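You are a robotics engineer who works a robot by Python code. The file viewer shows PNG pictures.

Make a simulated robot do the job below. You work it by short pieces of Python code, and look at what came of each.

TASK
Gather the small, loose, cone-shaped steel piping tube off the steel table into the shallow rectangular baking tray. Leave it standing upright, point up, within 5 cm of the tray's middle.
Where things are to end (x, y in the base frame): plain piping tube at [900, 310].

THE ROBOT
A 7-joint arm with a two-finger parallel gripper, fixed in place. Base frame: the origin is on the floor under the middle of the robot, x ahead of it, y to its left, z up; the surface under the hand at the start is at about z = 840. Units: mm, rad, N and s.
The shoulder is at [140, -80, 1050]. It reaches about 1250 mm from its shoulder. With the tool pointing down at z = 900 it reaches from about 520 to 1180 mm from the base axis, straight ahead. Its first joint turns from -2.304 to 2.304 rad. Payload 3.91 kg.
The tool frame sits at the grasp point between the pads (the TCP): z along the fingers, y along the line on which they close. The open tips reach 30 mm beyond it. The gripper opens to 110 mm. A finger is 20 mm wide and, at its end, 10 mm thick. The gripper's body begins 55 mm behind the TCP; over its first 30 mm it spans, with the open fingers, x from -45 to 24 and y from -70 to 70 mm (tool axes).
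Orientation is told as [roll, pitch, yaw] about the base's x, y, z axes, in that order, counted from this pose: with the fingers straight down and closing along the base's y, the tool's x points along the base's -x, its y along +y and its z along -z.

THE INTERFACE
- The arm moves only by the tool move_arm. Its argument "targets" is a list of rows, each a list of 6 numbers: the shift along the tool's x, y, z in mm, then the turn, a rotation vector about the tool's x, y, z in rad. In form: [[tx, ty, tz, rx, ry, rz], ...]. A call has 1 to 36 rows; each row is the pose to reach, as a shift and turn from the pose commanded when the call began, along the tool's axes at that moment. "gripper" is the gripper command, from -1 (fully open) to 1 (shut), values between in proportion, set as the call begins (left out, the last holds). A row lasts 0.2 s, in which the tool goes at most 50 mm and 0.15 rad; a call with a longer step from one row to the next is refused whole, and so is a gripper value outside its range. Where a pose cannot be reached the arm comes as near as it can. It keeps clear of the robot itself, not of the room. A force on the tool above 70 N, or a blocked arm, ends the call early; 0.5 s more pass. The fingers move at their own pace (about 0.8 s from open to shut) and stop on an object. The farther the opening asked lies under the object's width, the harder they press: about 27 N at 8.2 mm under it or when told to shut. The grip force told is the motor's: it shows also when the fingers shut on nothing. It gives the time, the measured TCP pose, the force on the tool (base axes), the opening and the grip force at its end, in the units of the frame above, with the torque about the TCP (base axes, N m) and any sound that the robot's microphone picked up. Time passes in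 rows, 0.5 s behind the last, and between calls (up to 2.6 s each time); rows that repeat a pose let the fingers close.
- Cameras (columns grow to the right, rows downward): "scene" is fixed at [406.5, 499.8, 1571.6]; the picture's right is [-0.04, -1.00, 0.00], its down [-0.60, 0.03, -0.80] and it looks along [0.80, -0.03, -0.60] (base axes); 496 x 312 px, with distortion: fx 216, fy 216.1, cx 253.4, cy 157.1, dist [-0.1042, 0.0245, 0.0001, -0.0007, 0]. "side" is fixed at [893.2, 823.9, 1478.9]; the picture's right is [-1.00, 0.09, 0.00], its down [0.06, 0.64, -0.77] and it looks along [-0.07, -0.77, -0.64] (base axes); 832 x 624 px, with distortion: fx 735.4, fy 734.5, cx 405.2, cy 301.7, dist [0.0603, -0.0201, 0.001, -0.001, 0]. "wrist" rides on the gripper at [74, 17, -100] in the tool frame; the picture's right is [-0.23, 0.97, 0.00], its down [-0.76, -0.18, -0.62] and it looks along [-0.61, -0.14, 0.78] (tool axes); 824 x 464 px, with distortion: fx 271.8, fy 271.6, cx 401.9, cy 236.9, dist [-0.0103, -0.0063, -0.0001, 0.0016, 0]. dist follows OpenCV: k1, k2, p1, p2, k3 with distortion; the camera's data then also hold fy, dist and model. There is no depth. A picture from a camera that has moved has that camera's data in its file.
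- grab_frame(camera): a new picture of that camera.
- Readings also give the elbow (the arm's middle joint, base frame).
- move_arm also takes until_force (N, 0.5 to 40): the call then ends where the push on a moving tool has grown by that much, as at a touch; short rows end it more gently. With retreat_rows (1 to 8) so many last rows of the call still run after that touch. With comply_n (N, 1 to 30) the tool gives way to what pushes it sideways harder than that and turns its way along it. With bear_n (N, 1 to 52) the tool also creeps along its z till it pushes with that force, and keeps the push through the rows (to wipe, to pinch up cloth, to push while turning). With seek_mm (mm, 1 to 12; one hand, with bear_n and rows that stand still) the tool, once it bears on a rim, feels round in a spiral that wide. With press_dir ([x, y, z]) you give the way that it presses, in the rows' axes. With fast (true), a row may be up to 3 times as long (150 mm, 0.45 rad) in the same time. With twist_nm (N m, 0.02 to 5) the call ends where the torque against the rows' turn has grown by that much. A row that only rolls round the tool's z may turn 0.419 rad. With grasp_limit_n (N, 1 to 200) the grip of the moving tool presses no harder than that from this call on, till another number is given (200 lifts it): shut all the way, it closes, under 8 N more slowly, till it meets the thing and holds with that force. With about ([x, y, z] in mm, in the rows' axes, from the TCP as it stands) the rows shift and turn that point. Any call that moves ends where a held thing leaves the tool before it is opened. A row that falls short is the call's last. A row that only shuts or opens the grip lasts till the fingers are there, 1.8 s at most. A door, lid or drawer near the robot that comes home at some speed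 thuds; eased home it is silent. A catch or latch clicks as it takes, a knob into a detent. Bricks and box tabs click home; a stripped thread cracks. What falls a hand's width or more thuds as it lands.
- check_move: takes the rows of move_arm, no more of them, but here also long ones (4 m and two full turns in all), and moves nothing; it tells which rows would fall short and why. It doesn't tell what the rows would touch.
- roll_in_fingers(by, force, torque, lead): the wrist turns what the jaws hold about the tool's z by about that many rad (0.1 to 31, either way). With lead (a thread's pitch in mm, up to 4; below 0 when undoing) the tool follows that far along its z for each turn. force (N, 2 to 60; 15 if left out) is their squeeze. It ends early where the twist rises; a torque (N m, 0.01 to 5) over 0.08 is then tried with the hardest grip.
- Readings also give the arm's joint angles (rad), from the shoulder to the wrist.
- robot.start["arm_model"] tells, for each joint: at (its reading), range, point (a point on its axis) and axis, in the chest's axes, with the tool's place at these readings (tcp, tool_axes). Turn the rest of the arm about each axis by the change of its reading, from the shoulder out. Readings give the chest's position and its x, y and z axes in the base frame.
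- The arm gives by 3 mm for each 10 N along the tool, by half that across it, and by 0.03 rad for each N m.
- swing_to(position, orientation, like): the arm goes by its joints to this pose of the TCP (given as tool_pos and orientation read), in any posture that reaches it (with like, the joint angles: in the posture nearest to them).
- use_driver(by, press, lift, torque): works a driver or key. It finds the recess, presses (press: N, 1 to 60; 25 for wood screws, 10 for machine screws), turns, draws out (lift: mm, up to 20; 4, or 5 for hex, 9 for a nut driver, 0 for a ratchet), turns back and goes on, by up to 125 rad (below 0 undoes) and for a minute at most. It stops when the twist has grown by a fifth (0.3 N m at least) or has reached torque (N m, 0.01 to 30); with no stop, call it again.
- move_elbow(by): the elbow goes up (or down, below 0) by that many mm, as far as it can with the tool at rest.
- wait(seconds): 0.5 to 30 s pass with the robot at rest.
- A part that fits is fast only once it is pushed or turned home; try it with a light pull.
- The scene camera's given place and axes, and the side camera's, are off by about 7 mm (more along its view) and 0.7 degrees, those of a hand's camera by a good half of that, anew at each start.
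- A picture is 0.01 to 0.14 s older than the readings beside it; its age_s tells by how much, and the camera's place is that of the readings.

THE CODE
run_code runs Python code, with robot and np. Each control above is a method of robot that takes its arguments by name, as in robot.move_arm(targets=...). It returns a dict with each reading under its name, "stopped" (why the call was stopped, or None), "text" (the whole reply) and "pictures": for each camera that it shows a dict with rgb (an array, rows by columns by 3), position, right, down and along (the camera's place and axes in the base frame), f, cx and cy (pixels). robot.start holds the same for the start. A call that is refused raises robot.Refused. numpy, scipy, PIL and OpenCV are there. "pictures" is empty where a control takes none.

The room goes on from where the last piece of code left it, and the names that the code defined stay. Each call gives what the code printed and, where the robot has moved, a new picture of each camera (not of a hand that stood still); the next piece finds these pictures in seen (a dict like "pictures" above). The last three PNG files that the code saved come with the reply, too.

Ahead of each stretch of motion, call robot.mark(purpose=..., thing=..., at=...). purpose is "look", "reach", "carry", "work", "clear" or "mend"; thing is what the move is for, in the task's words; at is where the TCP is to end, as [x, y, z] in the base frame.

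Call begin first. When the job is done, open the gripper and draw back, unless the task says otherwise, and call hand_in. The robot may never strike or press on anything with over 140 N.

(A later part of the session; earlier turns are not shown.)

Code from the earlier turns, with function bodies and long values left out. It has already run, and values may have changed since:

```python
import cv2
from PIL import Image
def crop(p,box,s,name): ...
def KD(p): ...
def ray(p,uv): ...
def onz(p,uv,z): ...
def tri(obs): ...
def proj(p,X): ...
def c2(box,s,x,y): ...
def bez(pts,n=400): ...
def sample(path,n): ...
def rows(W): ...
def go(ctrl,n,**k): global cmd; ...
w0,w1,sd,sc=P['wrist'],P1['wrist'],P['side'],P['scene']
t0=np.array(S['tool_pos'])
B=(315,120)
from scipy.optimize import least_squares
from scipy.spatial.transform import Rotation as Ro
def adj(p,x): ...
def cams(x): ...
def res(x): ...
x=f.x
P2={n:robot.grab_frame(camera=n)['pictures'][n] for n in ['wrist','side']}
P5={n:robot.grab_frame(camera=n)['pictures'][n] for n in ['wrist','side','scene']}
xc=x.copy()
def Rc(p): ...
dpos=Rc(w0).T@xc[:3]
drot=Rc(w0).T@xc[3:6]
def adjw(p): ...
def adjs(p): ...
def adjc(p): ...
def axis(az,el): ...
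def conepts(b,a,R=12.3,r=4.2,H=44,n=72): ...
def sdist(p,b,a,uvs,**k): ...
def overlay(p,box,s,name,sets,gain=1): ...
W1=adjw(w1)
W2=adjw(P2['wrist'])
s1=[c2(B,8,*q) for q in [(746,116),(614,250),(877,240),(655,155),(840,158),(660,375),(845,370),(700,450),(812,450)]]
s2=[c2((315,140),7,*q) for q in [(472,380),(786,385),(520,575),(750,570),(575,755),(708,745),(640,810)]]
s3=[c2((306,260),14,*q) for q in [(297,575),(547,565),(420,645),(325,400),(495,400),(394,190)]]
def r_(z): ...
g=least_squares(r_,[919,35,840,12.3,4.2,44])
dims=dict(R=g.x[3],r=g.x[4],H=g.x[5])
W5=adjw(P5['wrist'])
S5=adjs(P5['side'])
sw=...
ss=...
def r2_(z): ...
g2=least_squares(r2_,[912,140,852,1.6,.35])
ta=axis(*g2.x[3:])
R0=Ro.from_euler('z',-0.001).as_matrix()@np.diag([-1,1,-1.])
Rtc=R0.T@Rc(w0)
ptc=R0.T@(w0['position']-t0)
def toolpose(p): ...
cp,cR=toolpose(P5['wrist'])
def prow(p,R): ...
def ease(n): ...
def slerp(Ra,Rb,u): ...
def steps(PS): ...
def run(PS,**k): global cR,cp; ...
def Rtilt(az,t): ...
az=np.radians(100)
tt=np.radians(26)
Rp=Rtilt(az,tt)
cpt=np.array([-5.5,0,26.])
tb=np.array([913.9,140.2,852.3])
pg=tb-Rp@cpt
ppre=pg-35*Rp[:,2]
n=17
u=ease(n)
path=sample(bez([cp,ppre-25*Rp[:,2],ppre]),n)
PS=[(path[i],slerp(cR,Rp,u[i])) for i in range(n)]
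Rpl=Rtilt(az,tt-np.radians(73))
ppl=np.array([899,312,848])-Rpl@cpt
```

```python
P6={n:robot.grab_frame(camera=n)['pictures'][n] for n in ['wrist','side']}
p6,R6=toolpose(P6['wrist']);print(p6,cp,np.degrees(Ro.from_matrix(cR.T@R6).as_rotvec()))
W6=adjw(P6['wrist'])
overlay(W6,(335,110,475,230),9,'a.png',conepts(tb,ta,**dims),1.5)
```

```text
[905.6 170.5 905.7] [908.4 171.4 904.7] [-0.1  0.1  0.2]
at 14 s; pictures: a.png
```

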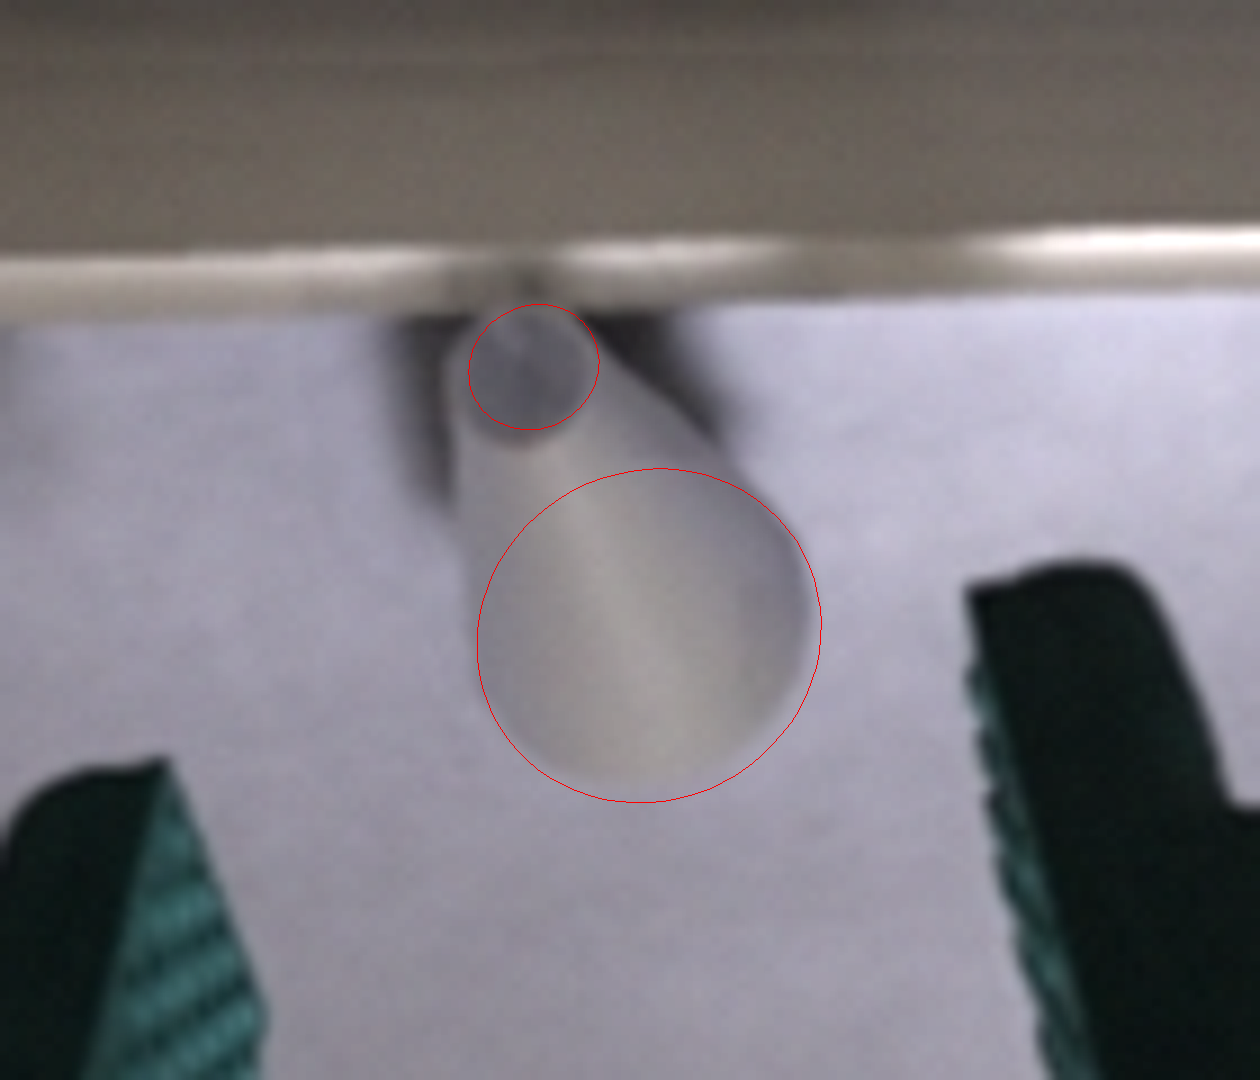

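```python
r=robot.wait(seconds=0.5);print(r['text'])
P6={n:robot.grab_frame(camera=n)['pictures'][n] for n in ['wrist']}
p6,R6=toolpose(P6['wrist']);print(p6,cp,np.degrees(Ro.from_matrix(cR.T@R6).as_rotvec()))
W6=adjw(P6['wrist'])
overlay(W6,(335,110,475,230),9,'a.png',conepts(tb,ta,**dims),1.5)
print(R6.T@(tb-p6), R6.T@ta*100)
```

```text
time: 14.9
tool_pos: [908.0, 171.3, 904.5]
orientation: [0.001, -0.453, -1.4]
ft_force: [-0.3, 0.0, -0.5]
mean force: [-0.2, 0.23, -0.16]
moment: [0.02, -0.04, 0.05]
width: 45.7
grasp_force: 0.1
joint angles: [-0.82, 0.911, -0.634, 1.489, 0.056, 0.946, 1.738]
elbow: [467.6, 230.3, 1353.1]
chest position: [139.9, -1.0, 1049.7]
chest axes: [[1.0, -0.0002, -0.0001], [0.0002, 1.0, 0.0], [0.0001, 0.0, 1.0]]
[905.6 170.3 905.7] [908.4 171.4 904.7] [-0.1  0.1  0.2]
[-4.7  2.8 61.7] [ 73.9  -0.  -67.4]
at 15 s; pictures: scene, wrist, side, a.png
```

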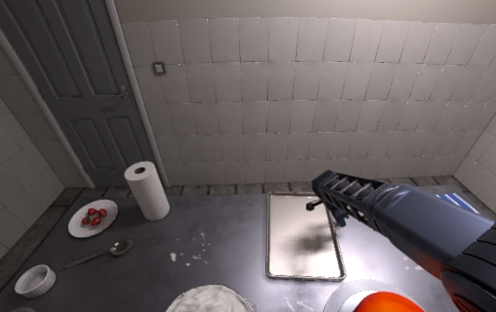

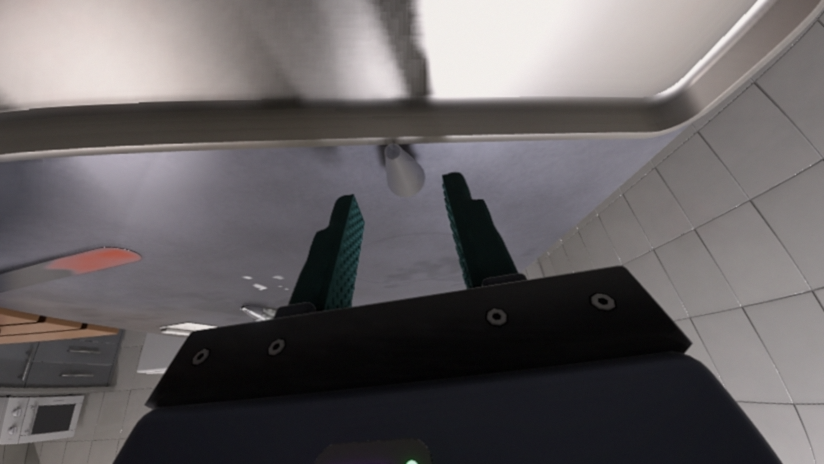

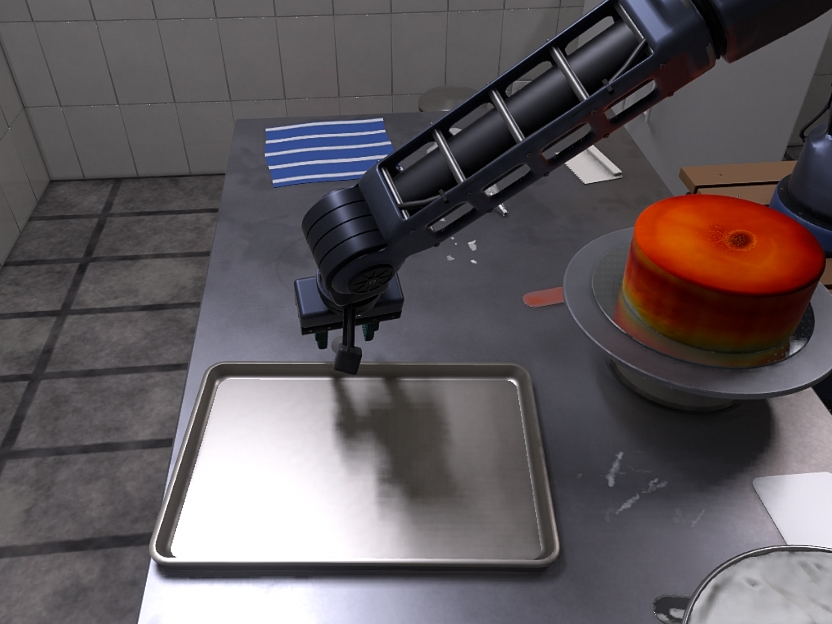

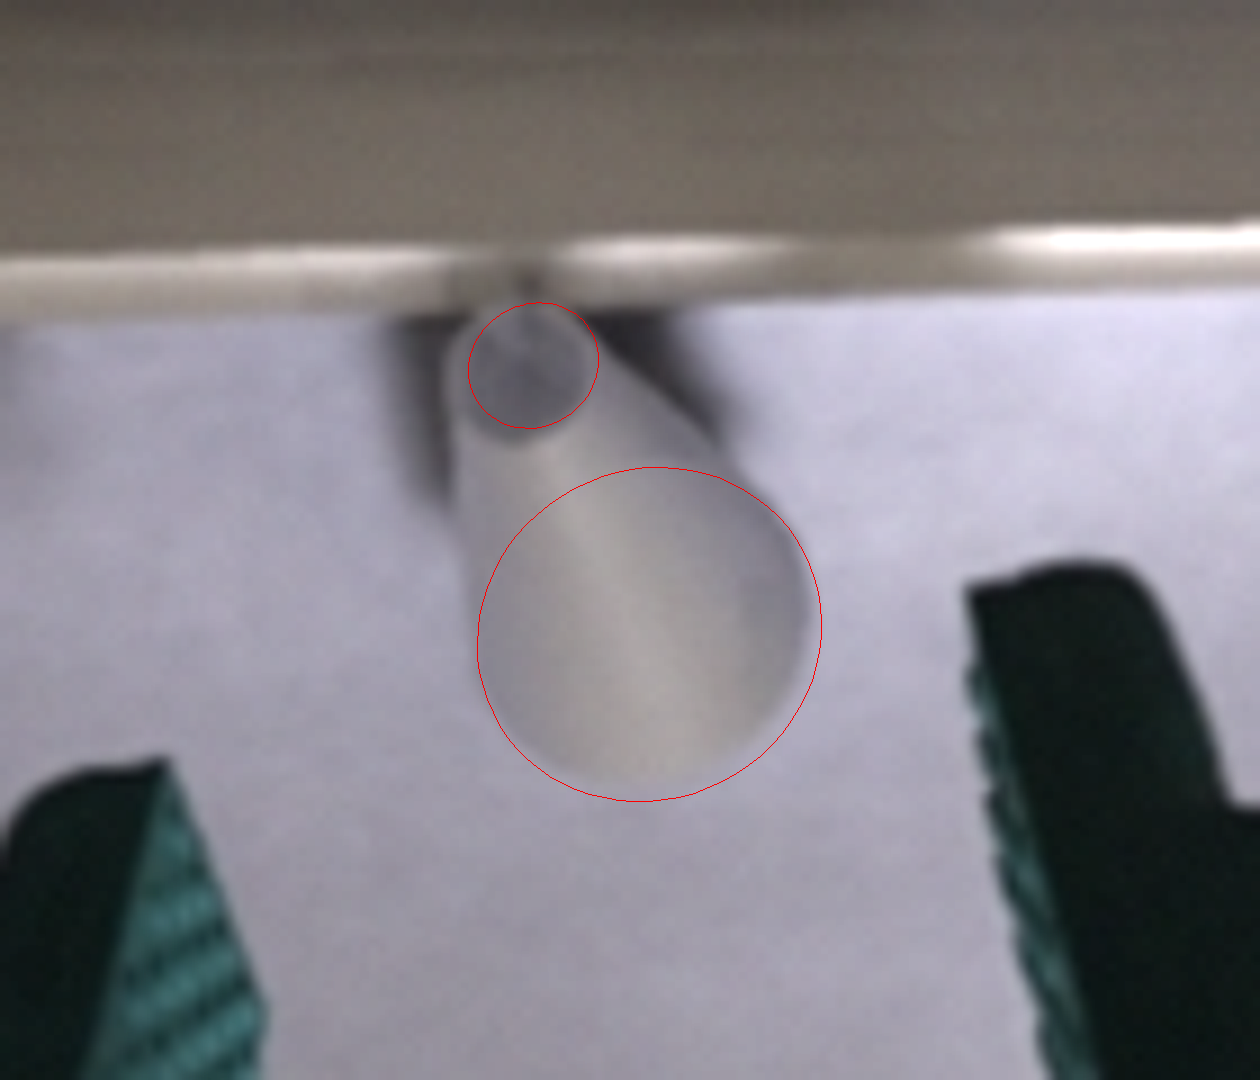

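```python
dl=np.array([0.6,2.1,35.6])
robot.mark(purpose="mend",thing="piping tube",at=[float(v) for v in cp+cR@dl])
u=ease(6)
PS=[(cp+cR@(dl*np.array([min(1,2*k),min(1,2*k),k])),cR) for k in u]
r7=run(PS)
```

```text
time: 16.5
tool_pos: [911.7, 157.5, 874.7]
orientation: [0.001, -0.453, -1.4]
ft_force: [0.5, -0.5, -0.2]
moment: [-0.01, 0.0, -0.01]
width: 45.7
grasp_force: 0.1
joint angles: [-0.798, 0.946, -0.623, 1.496, 0.065, 0.901, 1.731]
elbow: [480.2, 230.6, 1338.0]
joints allow a turn about the tool's z of: [1.92, -5.411]
chest position: [139.9, -1.0, 1049.7]
chest axes: [[1.0, -0.0002, -0.0001], [0.0002, 1.0, 0.0], [0.0001, 0.0, 1.0]]
at 17 s; pictures: scene, wrist, side
```

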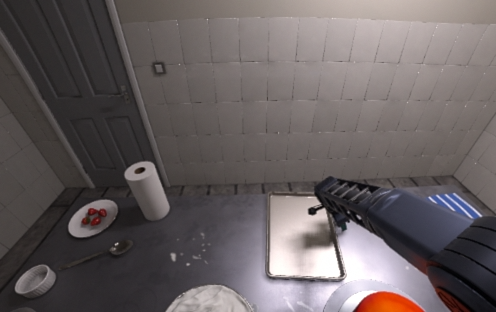

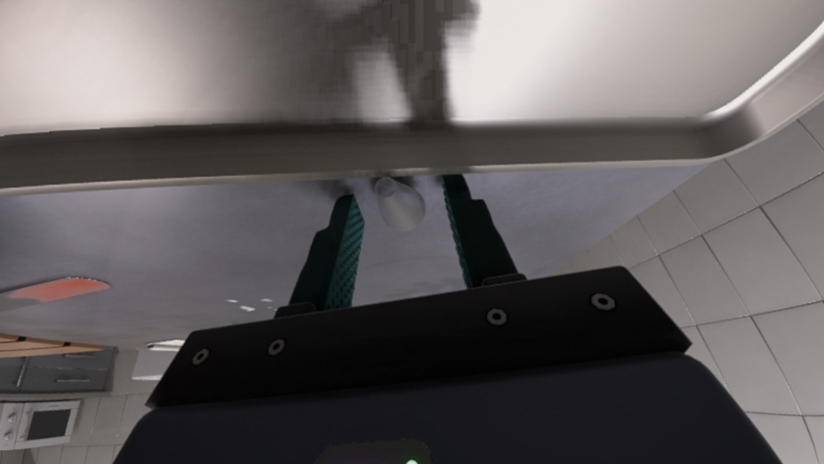

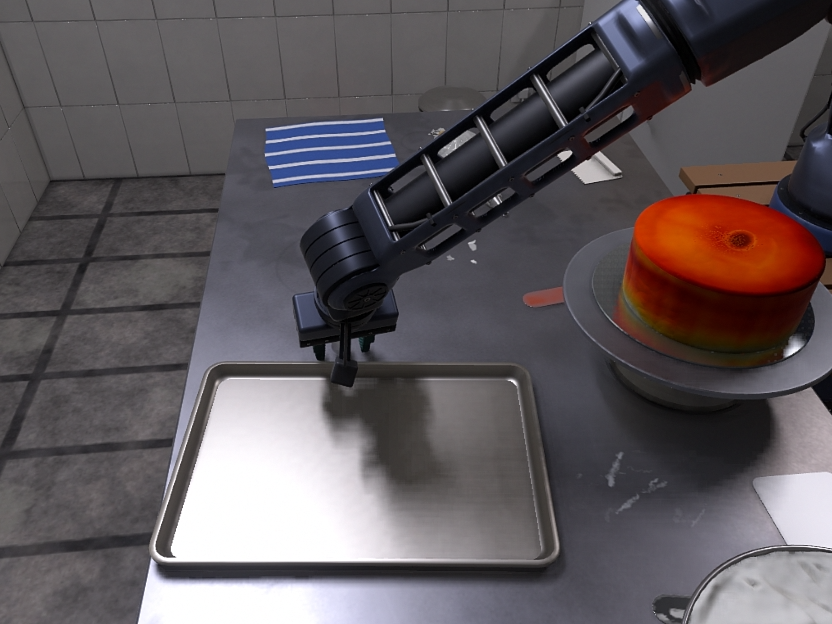

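```python
P7={n:robot.grab_frame(camera=n)['pictures'][n] for n in ['wrist']}
p7,R7=toolpose(P7['wrist']);print(p7,cp)
W7=adjw(P7['wrist'])
overlay(W7,(335,140,475,260),9,'a.png',conepts(tb,ta,**dims),1.5)
print(R7.T@(tb-p7), R7.T@ta*100)
```

```text
[911.  155.8 873.1] [913.1 156.9 872.5]
[-5.2  0.2 25.7] [ 73.9  -0.2 -67.4]
at 17 s; pictures: a.png
```

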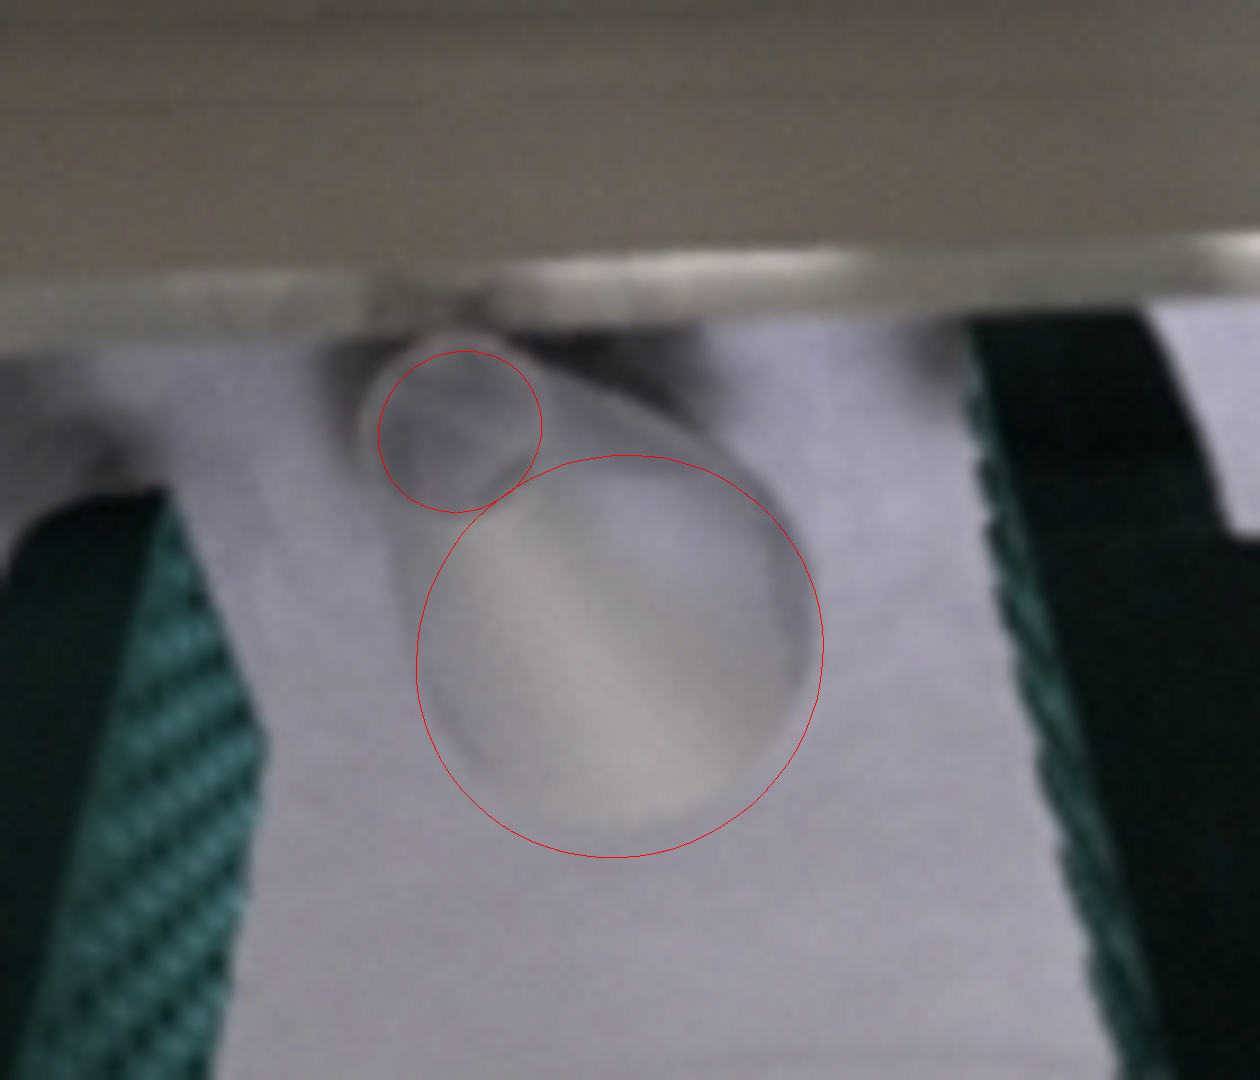

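```python
robot.mark(purpose="mend",thing="piping tube",at=[float(v) for v in cp])
r8=robot.move_arm(targets=[[0,0,0,0,0,0]],gripper=0.65);print(r8['text'])
P8={n:robot.grab_frame(camera=n)['pictures'][n] for n in ['wrist']}
p8,R8=toolpose(P8['wrist']);print(p8,cp)
W8=adjw(P8['wrist'])
overlay(W8,(335,140,475,260),9,'a.png',conepts(tb,ta,**dims),1.5)
```

```text
time: 17.6
tool_pos: [911.9, 157.5, 874.8]
orientation: [-0.001, -0.453, -1.4]
ft_force: [0.0, 0.2, -0.5]
mean force: [-0.05, 0.21, 0.09]
moment: [-0.02, -0.03, 0.01]
width: 22.5
grasp_force: 10.4
joint angles: [-0.798, 0.946, -0.623, 1.496, 0.065, 0.901, 1.731]
elbow: [480.2, 230.6, 1338.0]
joints allow a turn about the tool's z of: [1.92, -5.411]
chest position: [139.9, -1.0, 1049.7]
chest axes: [[1.0, -0.0002, -0.0001], [0.0002, 1.0, 0.0], [0.0001, 0.0, 1.0]]
[911.2 155.8 873.2] [913.1 156.9 872.5]
at 18 s; pictures: scene, wrist, side, a.png
```

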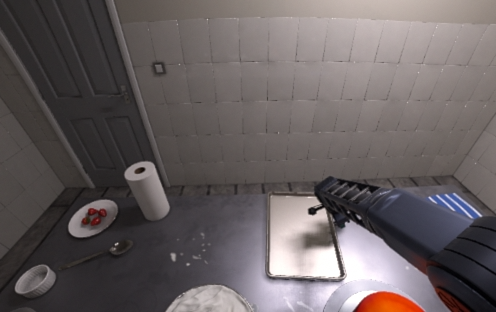

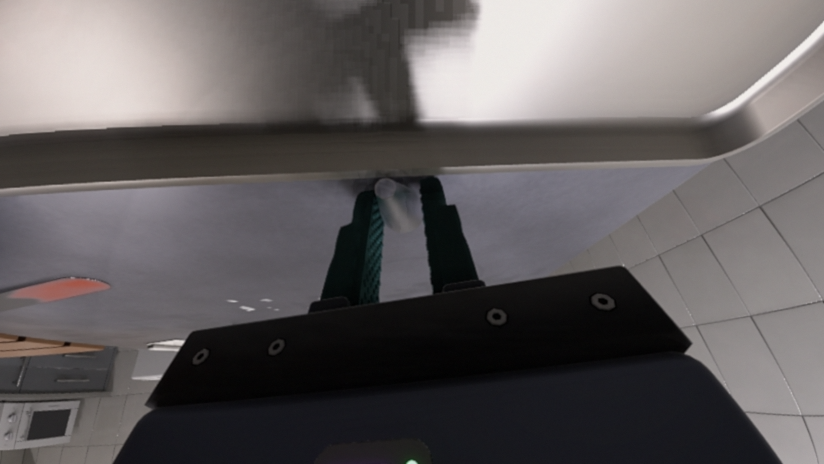

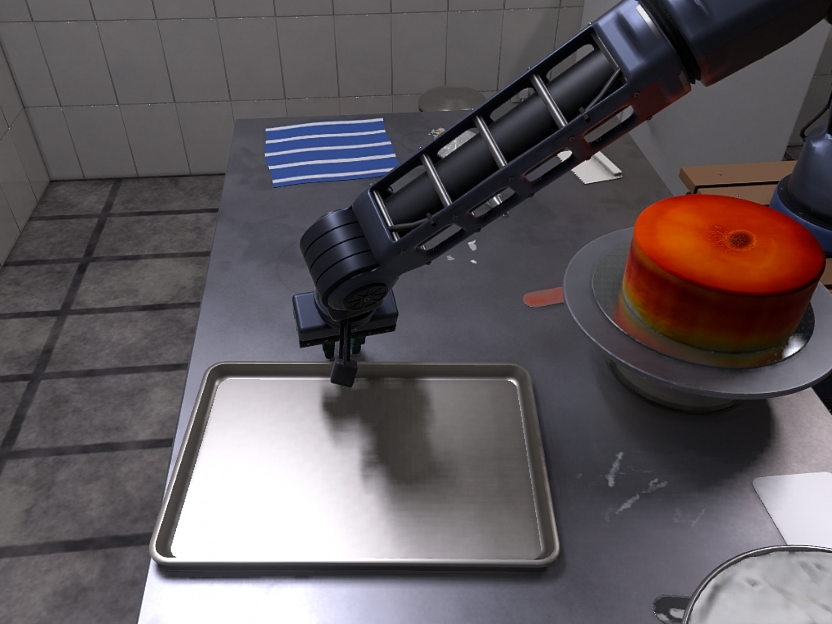

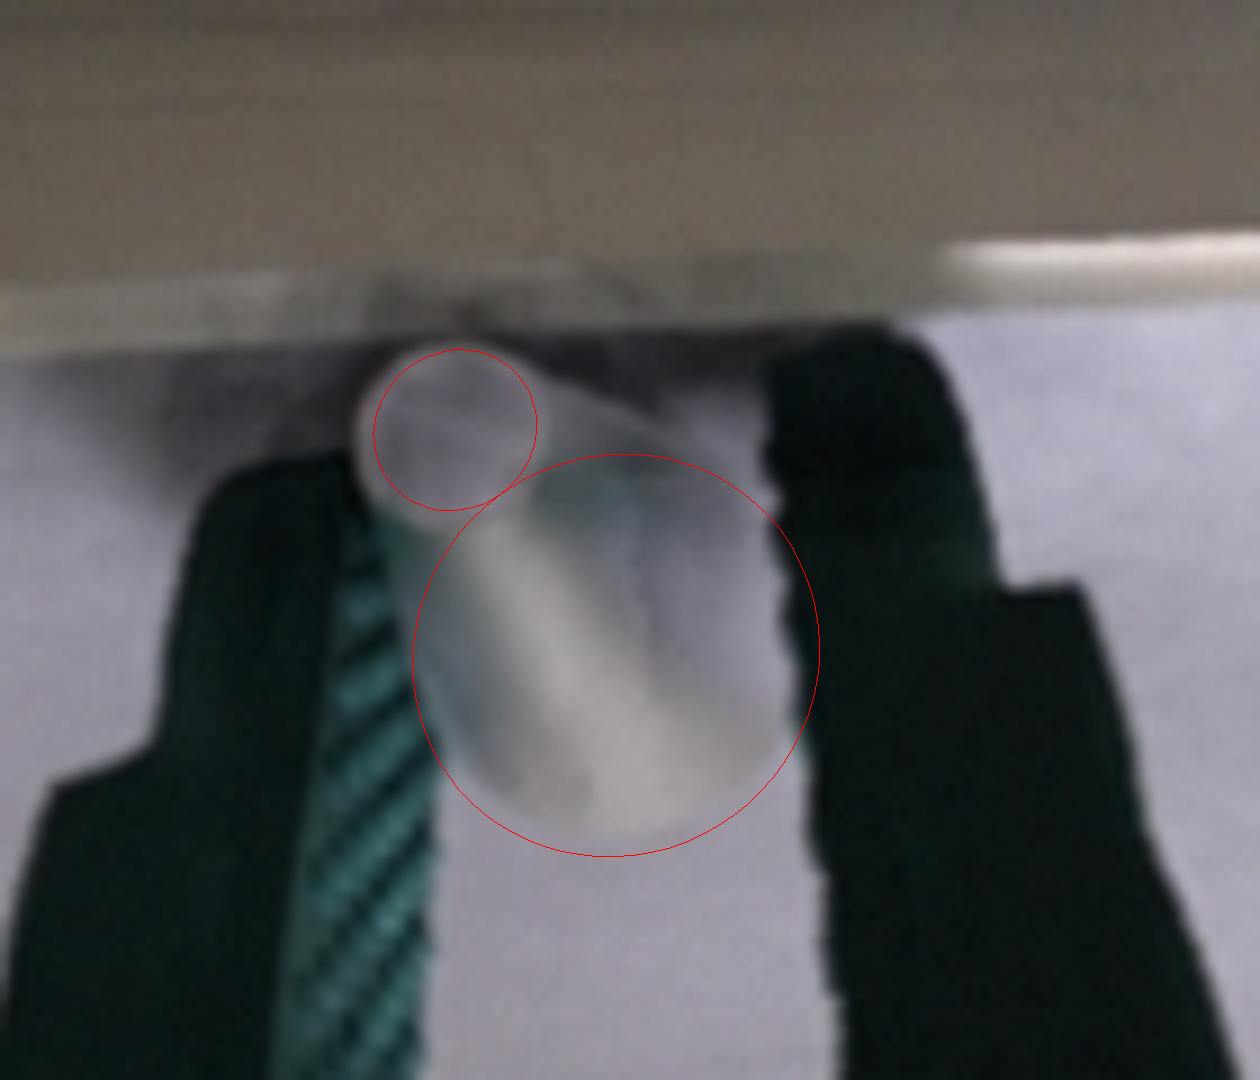

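```python
cpt=np.array([-5.0,0,26.])
b0=cp+cR@cpt
b1=b0+np.array([-2,15,40.]);Ra=cR.copy();Rb=Rtilt(az,tt-np.radians(18))
n=8;u=ease(n);path=sample(bez([b0,b0+[0,0,30],b1]),n)
PS=[(path[i]-slerp(Ra,Rb,u[i])@cpt,slerp(Ra,Rb,u[i])) for i in range(n)]
print(steps(PS))
robot.mark(purpose="carry",thing="piping tube",at=[float(v) for v in PS[-1][0]])
r9=run(PS)
P9={n:robot.grab_frame(camera=n)['pictures'][n] for n in ['wrist','side']}
p9,R9=toolpose(P9['wrist']);W9=adjw(P9['wrist'])
bt=R8.T@(tb-p8);at_=R8.T@ta
overlay(W9,(335,140,475,260),9,'a.png',conepts(p9+R9@bt,R9@at_,**dims),1.5)
```

```text
(np.float64(9.114252781084684), 0.060111772988434606)
time: 19.5
tool_pos: [911.6, 164.6, 917.2]
orientation: [0.004, -0.144, -1.4]
ft_force: [-0.1, -0.5, 1.1]
moment: [0.01, 0.01, -0.02]
width: 22.5
grasp_force: 10.4
joint angles: [-0.641, 0.808, -0.456, 1.52, 0.234, 0.897, 1.562]
elbow: [487.3, 155.1, 1397.8]
joints allow a turn about the tool's z of: [1.92, -5.411]
chest position: [139.9, -1.0, 1049.7]
chest axes: [[1.0, -0.0002, -0.0001], [0.0002, 1.0, 0.0], [0.0001, 0.0, 1.0]]
at 20 s; pictures: scene, wrist, side, a.png
```

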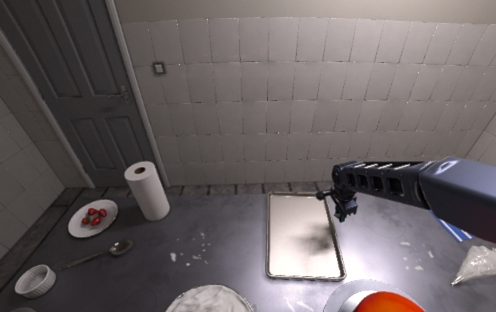

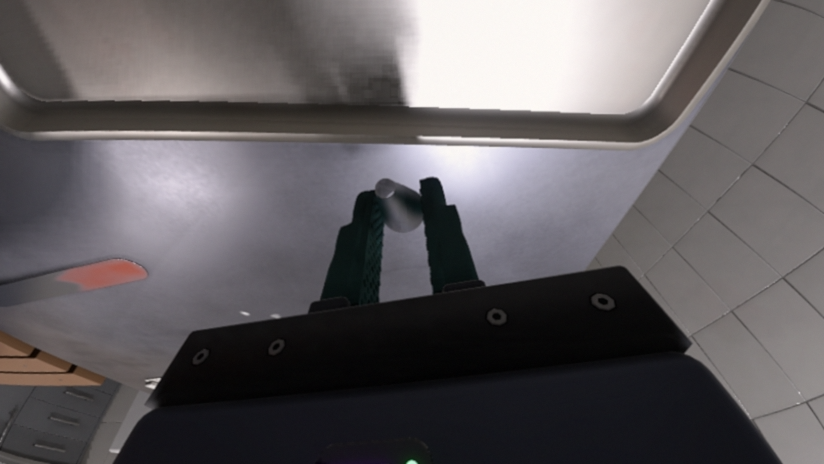

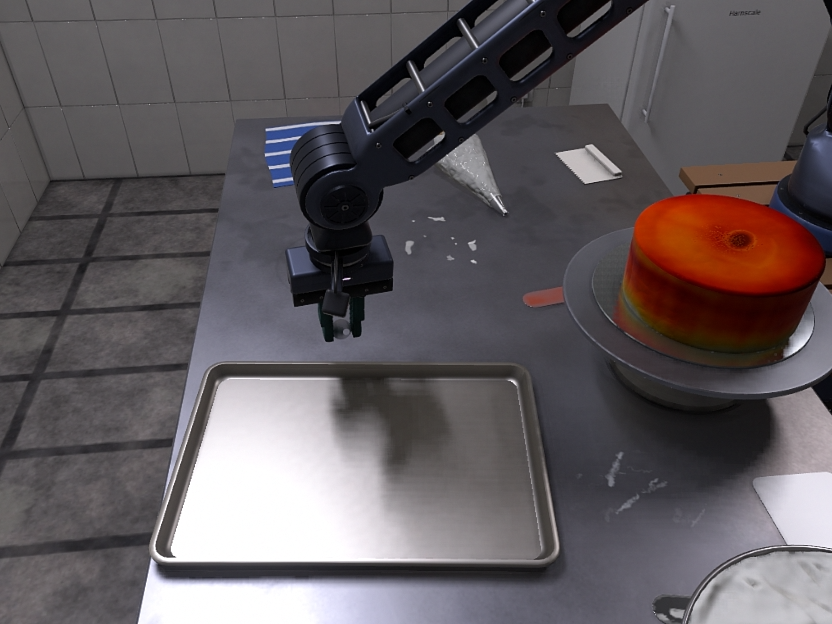

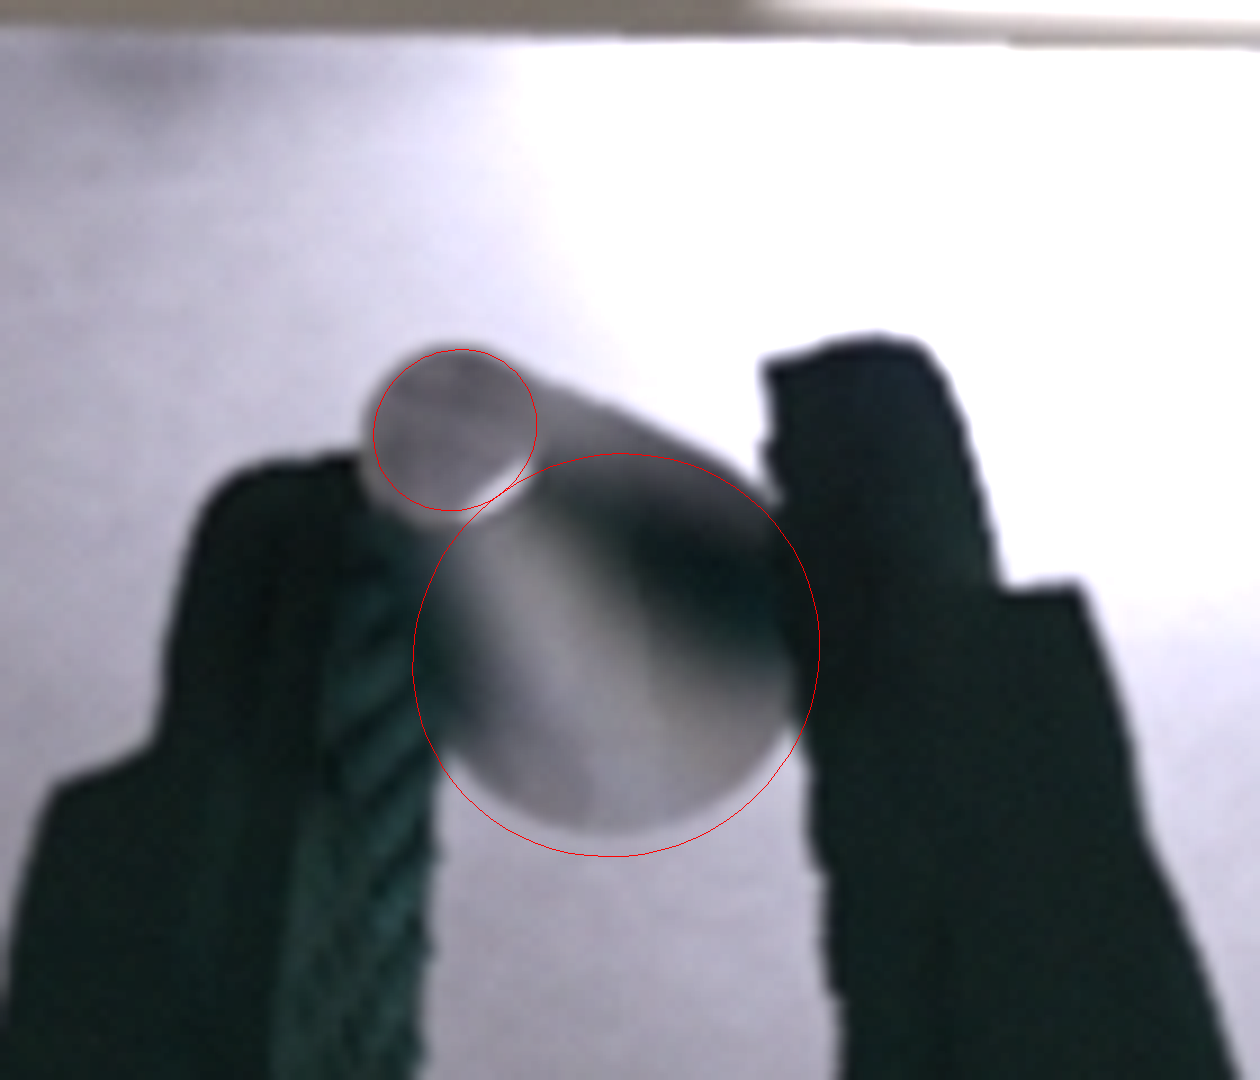

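```python
b0=cp+cR@cpt
b1=np.array([899,312,858.]);Ra=cR.copy();Rb=Rtilt(az,tt-np.radians(72.5))
n=16;u=ease(n);path=sample(bez([b0,b0+[-4,60,12],b1+[0,0,35],b1]),n)
PS=[(path[i]-slerp(Ra,Rb,u[i])@cpt,slerp(Ra,Rb,u[i])) for i in range(n)]
print(steps(PS))
for p,R in PS: print(p+R@[-10,0,30],p+R@[10,0,30],p+R@[-45,0,-55],p+R@[-50,0,-110])
c=robot.check_move(targets=[prow(*q) for q in PS]);print(c['text'])
if 'every row is in reach' in c['text']:
    robot.mark(purpose="carry",thing="piping tube",at=[float(v) for v in PS[-1][0]])
    r10=run(PS)
```

```text
(np.float64(14.420702541404061), 0.0927853904793397)
[914.7 152.5 888.3] [911.2 172.  885.7] [918.8 129.2 977.1] [ 918.4  131.4 1032.3]
[914.3 157.4 889. ] [910.9 177.  886.9] [918.9 131.7 977.1] [ 918.7  132.4 1032.4]
[913.7 165.3 889.9] [910.3 185.  888.7] [918.9 135.9 976.9] [ 919.2  134.2 1032.1]
[912.9 176.1 890.8] [909.4 195.8 890.8] [918.9 141.7 975.8] [ 919.8  136.8 1030.8]
[911.7 189.3 891.4] [908.3 209.  892.8] [918.8 148.9 973.6] [ 920.4  140.1 1028.1]
[910.3 204.4 891.4] [906.9 223.9 894.4] [918.6 157.5 970. ] [ 920.9  144.4 1023.6]
[908.8 220.9 890.6] [905.4 240.  895.4] [918.2 167.3 964.7] [ 921.4  149.4 1016.9]
[907.1 237.9 889. ] [903.8 256.5 895.6] [917.7 177.8 957.7] [ 921.6  155.3 1008. ]
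[905.3 254.9 886.4] [902.2 272.8 894.7] [917.  188.8 949.1] [921.7 161.8 997.1]
[903.6 271.  882.6] [900.6 288.1 892.6] [916.2 199.6 939.2] [921.7 168.5 984.5]
[902.  285.5 877.8] [899.2 301.7 889.1] [915.4 209.8 928.2] [921.5 175.1 970.7]
[900.7 297.4 871.8] [898.  312.8 884.2] [914.7 218.3 916.5] [921.3 180.7 956.4]
[899.8 305.8 864.8] [897.2 320.5 878.2] [914.1 224.2 904.7] [921.2 184.4 942.3]
[899.3 310.1 858. ] [896.8 324.2 872. ] [913.9 226.9 894.2] [921.2 185.5 930. ]
[899.1 311.3 853.3] [896.7 325.  867.7] [913.9 227.2 887.2] [921.4 184.8 921.8]
[899.1 311.5 851.6] [896.7 325.  866.1] [914.  227.  884.7] [921.5 184.3 919. ]
every row is in reach
time: 23.2
tool_pos: [901.5, 296.5, 881.5]
orientation: [0.004, 0.812, -1.395]
ft_force: [-0.1, -0.1, -0.1]
moment: [0.01, 0.02, 0.01]
width: 22.5
grasp_force: 10.5
joint angles: [-0.185, 0.892, 0.152, 1.508, 0.941, 0.902, 1.007]
elbow: [580.4, 9.9, 1358.5]
joints allow a turn about the tool's z of: [2.094, -5.236]
chest position: [139.9, -1.0, 1049.7]
chest axes: [[1.0, -0.0002, -0.0001], [0.0002, 1.0, 0.0], [0.0001, 0.0, 1.0]]
at 23 s; pictures: scene, wrist, side
```

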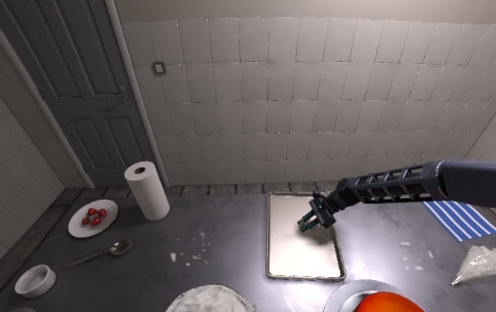

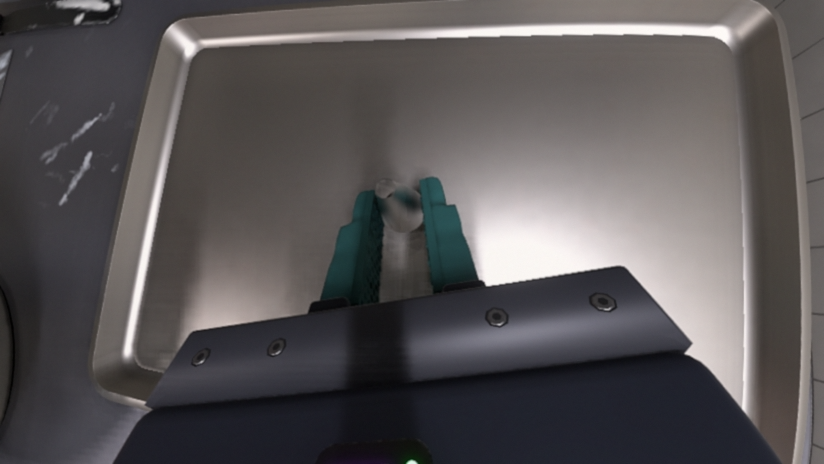

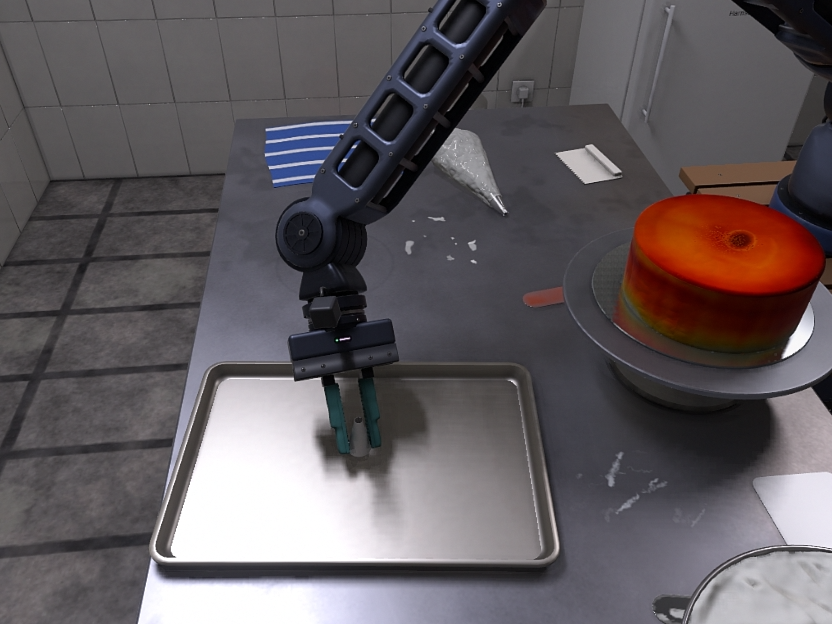

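```python
P10={n:robot.grab_frame(camera=n)['pictures'][n] for n in ['wrist','side']}
p10,R10=toolpose(P10['wrist']);W10=adjw(P10['wrist'])
print(p10,cp,p10+R10@bt,R10@at_*100,p10+R10@[-10,0,30])
overlay(W10,(335,140,475,260),8,'a.png',conepts(p10+R10@bt,R10@at_,**dims),1.5)
overlay(adjs(P10['side']),(325,400,395,475),13,'b.png',conepts(p10+R10@bt,R10@at_,**dims),1.5)
```

```text
[899.9 296.9 880.9] [901.7 296.8 879.5] [897.4 311.8 859.4] [ -0.9   1.7 100. ] [897.5 311.6 853. ]
at 23 s; pictures: a.png, b.png
```

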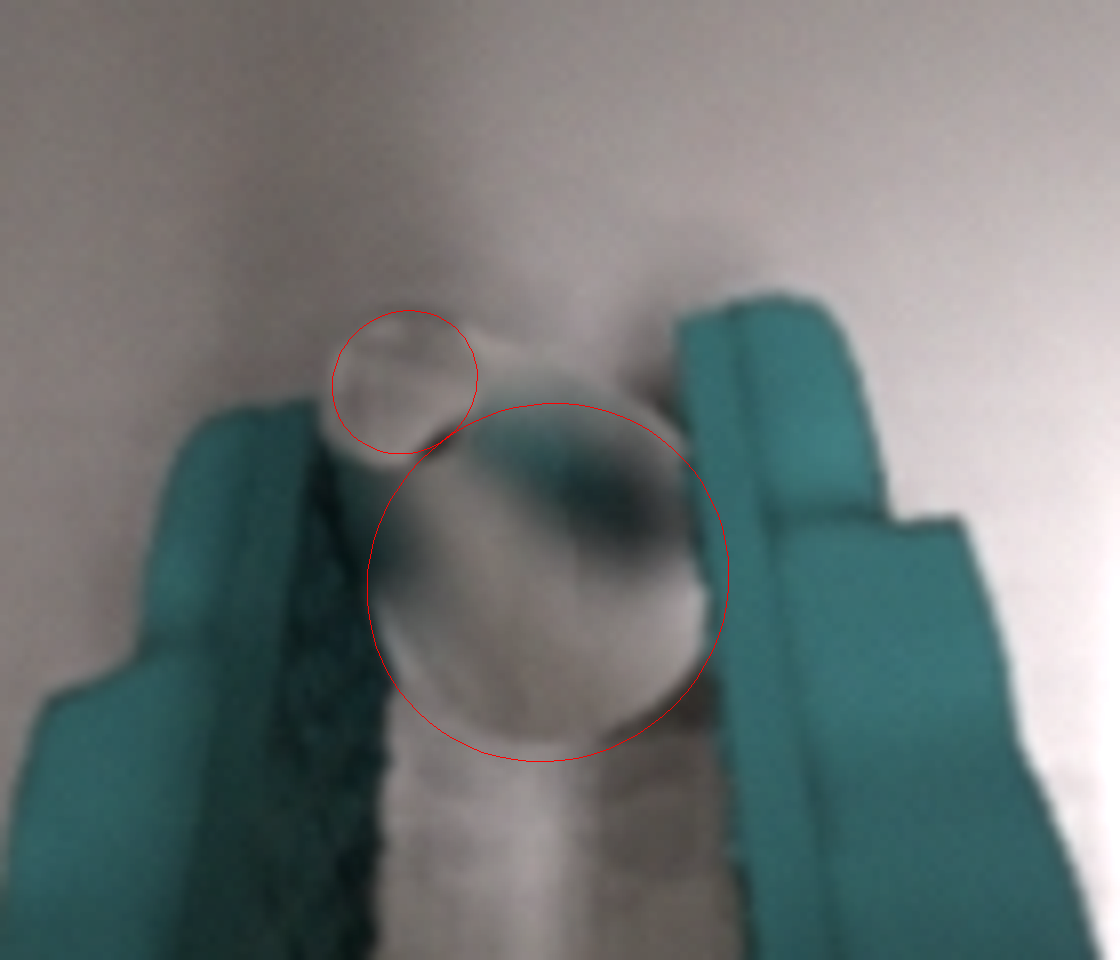

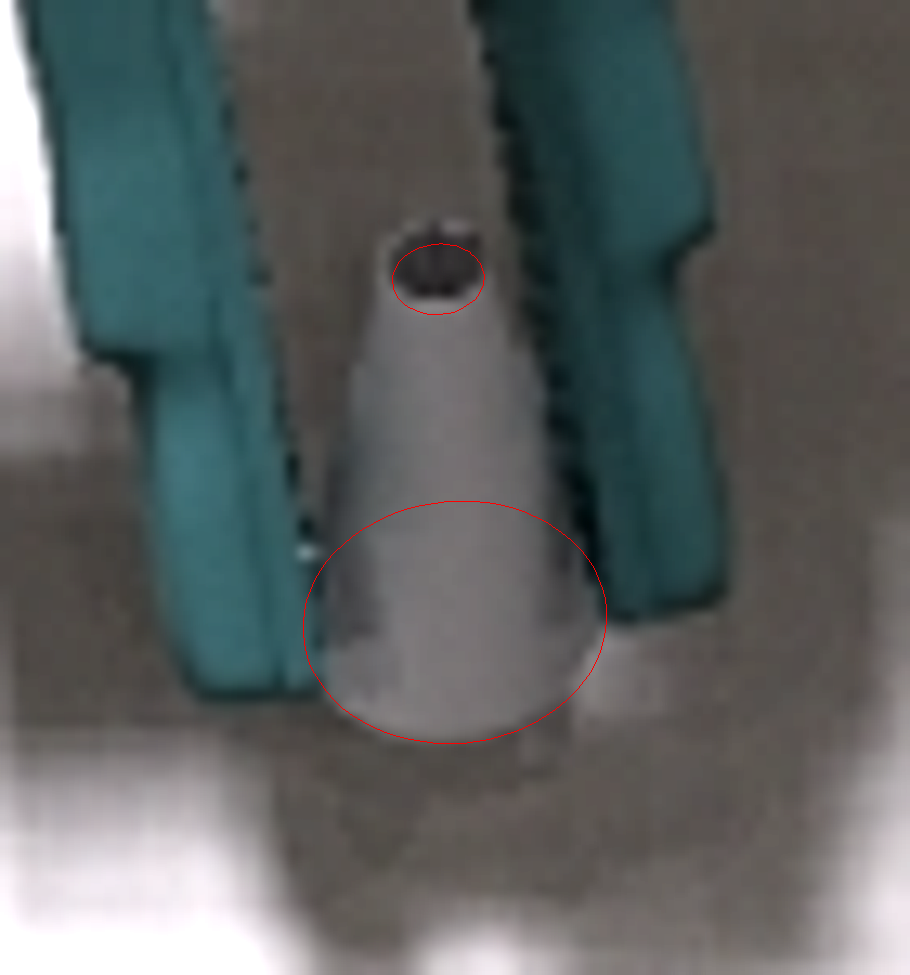

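```python
robot.mark(purpose="carry",thing="piping tube",at=[float(v) for v in cp+[0,0,-11.5]])
PS=[(cp+np.array([0,0,-d]),cR) for d in [2.5,5.5,8,9.3,10.3,11.3,12.3,13.3,14.3]]
r11=run(PS,until_force=2.5)
P11={n:robot.grab_frame(camera=n)['pictures'][n] for n in ['wrist','side']}
p11,R11=toolpose(P11['wrist']);print(p11,p11+R11@bt,p11+R11@[-10,0,30])
crop(P11['side'],(325,405,395,480),13,'b.png')
```

```text
time: 25.0
tool_pos: [900.4, 296.7, 872.2]
orientation: [0.005, 0.813, -1.396]
ft_force: [-0.5, -0.5, 2.6]
moment: [0.04, 0.02, 0.0]
width: 22.5
grasp_force: 10.5
joint angles: [-0.183, 0.904, 0.155, 1.506, 0.944, 0.897, 0.998]
elbow: [582.2, 8.3, 1352.8]
joints allow a turn about the tool's z of: [2.094, -5.236]
chest position: [139.9, -1.0, 1049.7]
chest axes: [[1.0, -0.0002, -0.0001], [0.0002, 1.0, 0.0], [0.0001, 0.0, 1.0]]
stopped in row 6: the force on the tool changed by as much as was asked; the commanded pose now lies on the row's line, as far along as the tool got
[900.2 295.7 870.4] [897.7 310.7 848.9] [897.7 310.4 842.5]
at 25 s; pictures: scene, wrist, side, b.png
```

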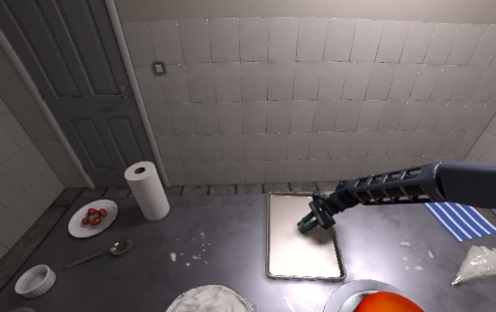

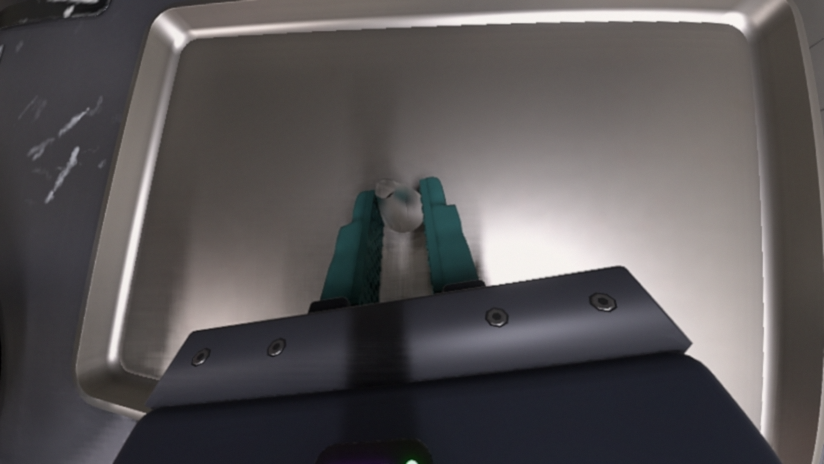

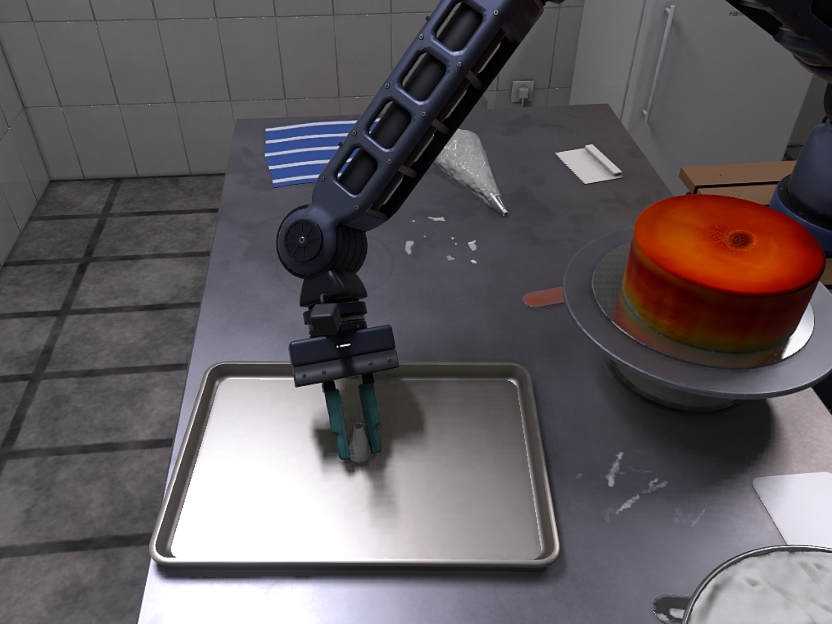

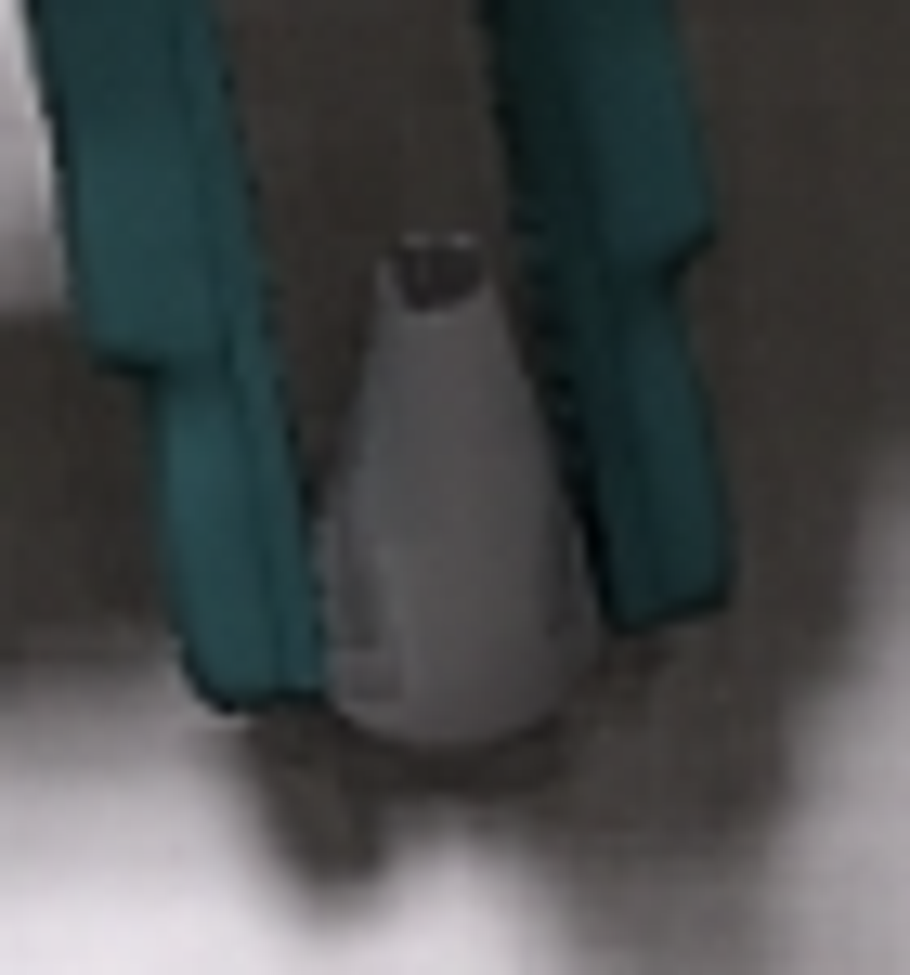

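```python
robot.mark(purpose="clear",thing="piping tube",at=[900.4,296.7,872])
r12=robot.move_arm(targets=[[0,0,0,0,0,0]],gripper=0.15);print(r12['text'])
P12={n:robot.grab_frame(camera=n)['pictures'][n] for n in ['wrist','side']}
crop(P12['side'],(315,405,405,480),11,'b.png')
```

```text
time: 25.7
tool_pos: [900.5, 296.6, 872.2]
orientation: [0.003, 0.813, -1.398]
ft_force: [-0.4, -0.5, 0.8]
mean force: [-0.07, 0.21, 1.33]
moment: [0.0, 0.03, -0.01]
width: 46.3
grasp_force: 0.0
joint angles: [-0.183, 0.904, 0.155, 1.506, 0.944, 0.897, 0.998]
elbow: [582.2, 8.3, 1352.8]
joints allow a turn about the tool's z of: [2.094, -5.236]
chest position: [139.9, -1.0, 1049.7]
chest axes: [[1.0, -0.0002, -0.0001], [0.0002, 1.0, 0.0], [0.0001, 0.0, 1.0]]
at 26 s; pictures: scene, wrist, side, b.png
```

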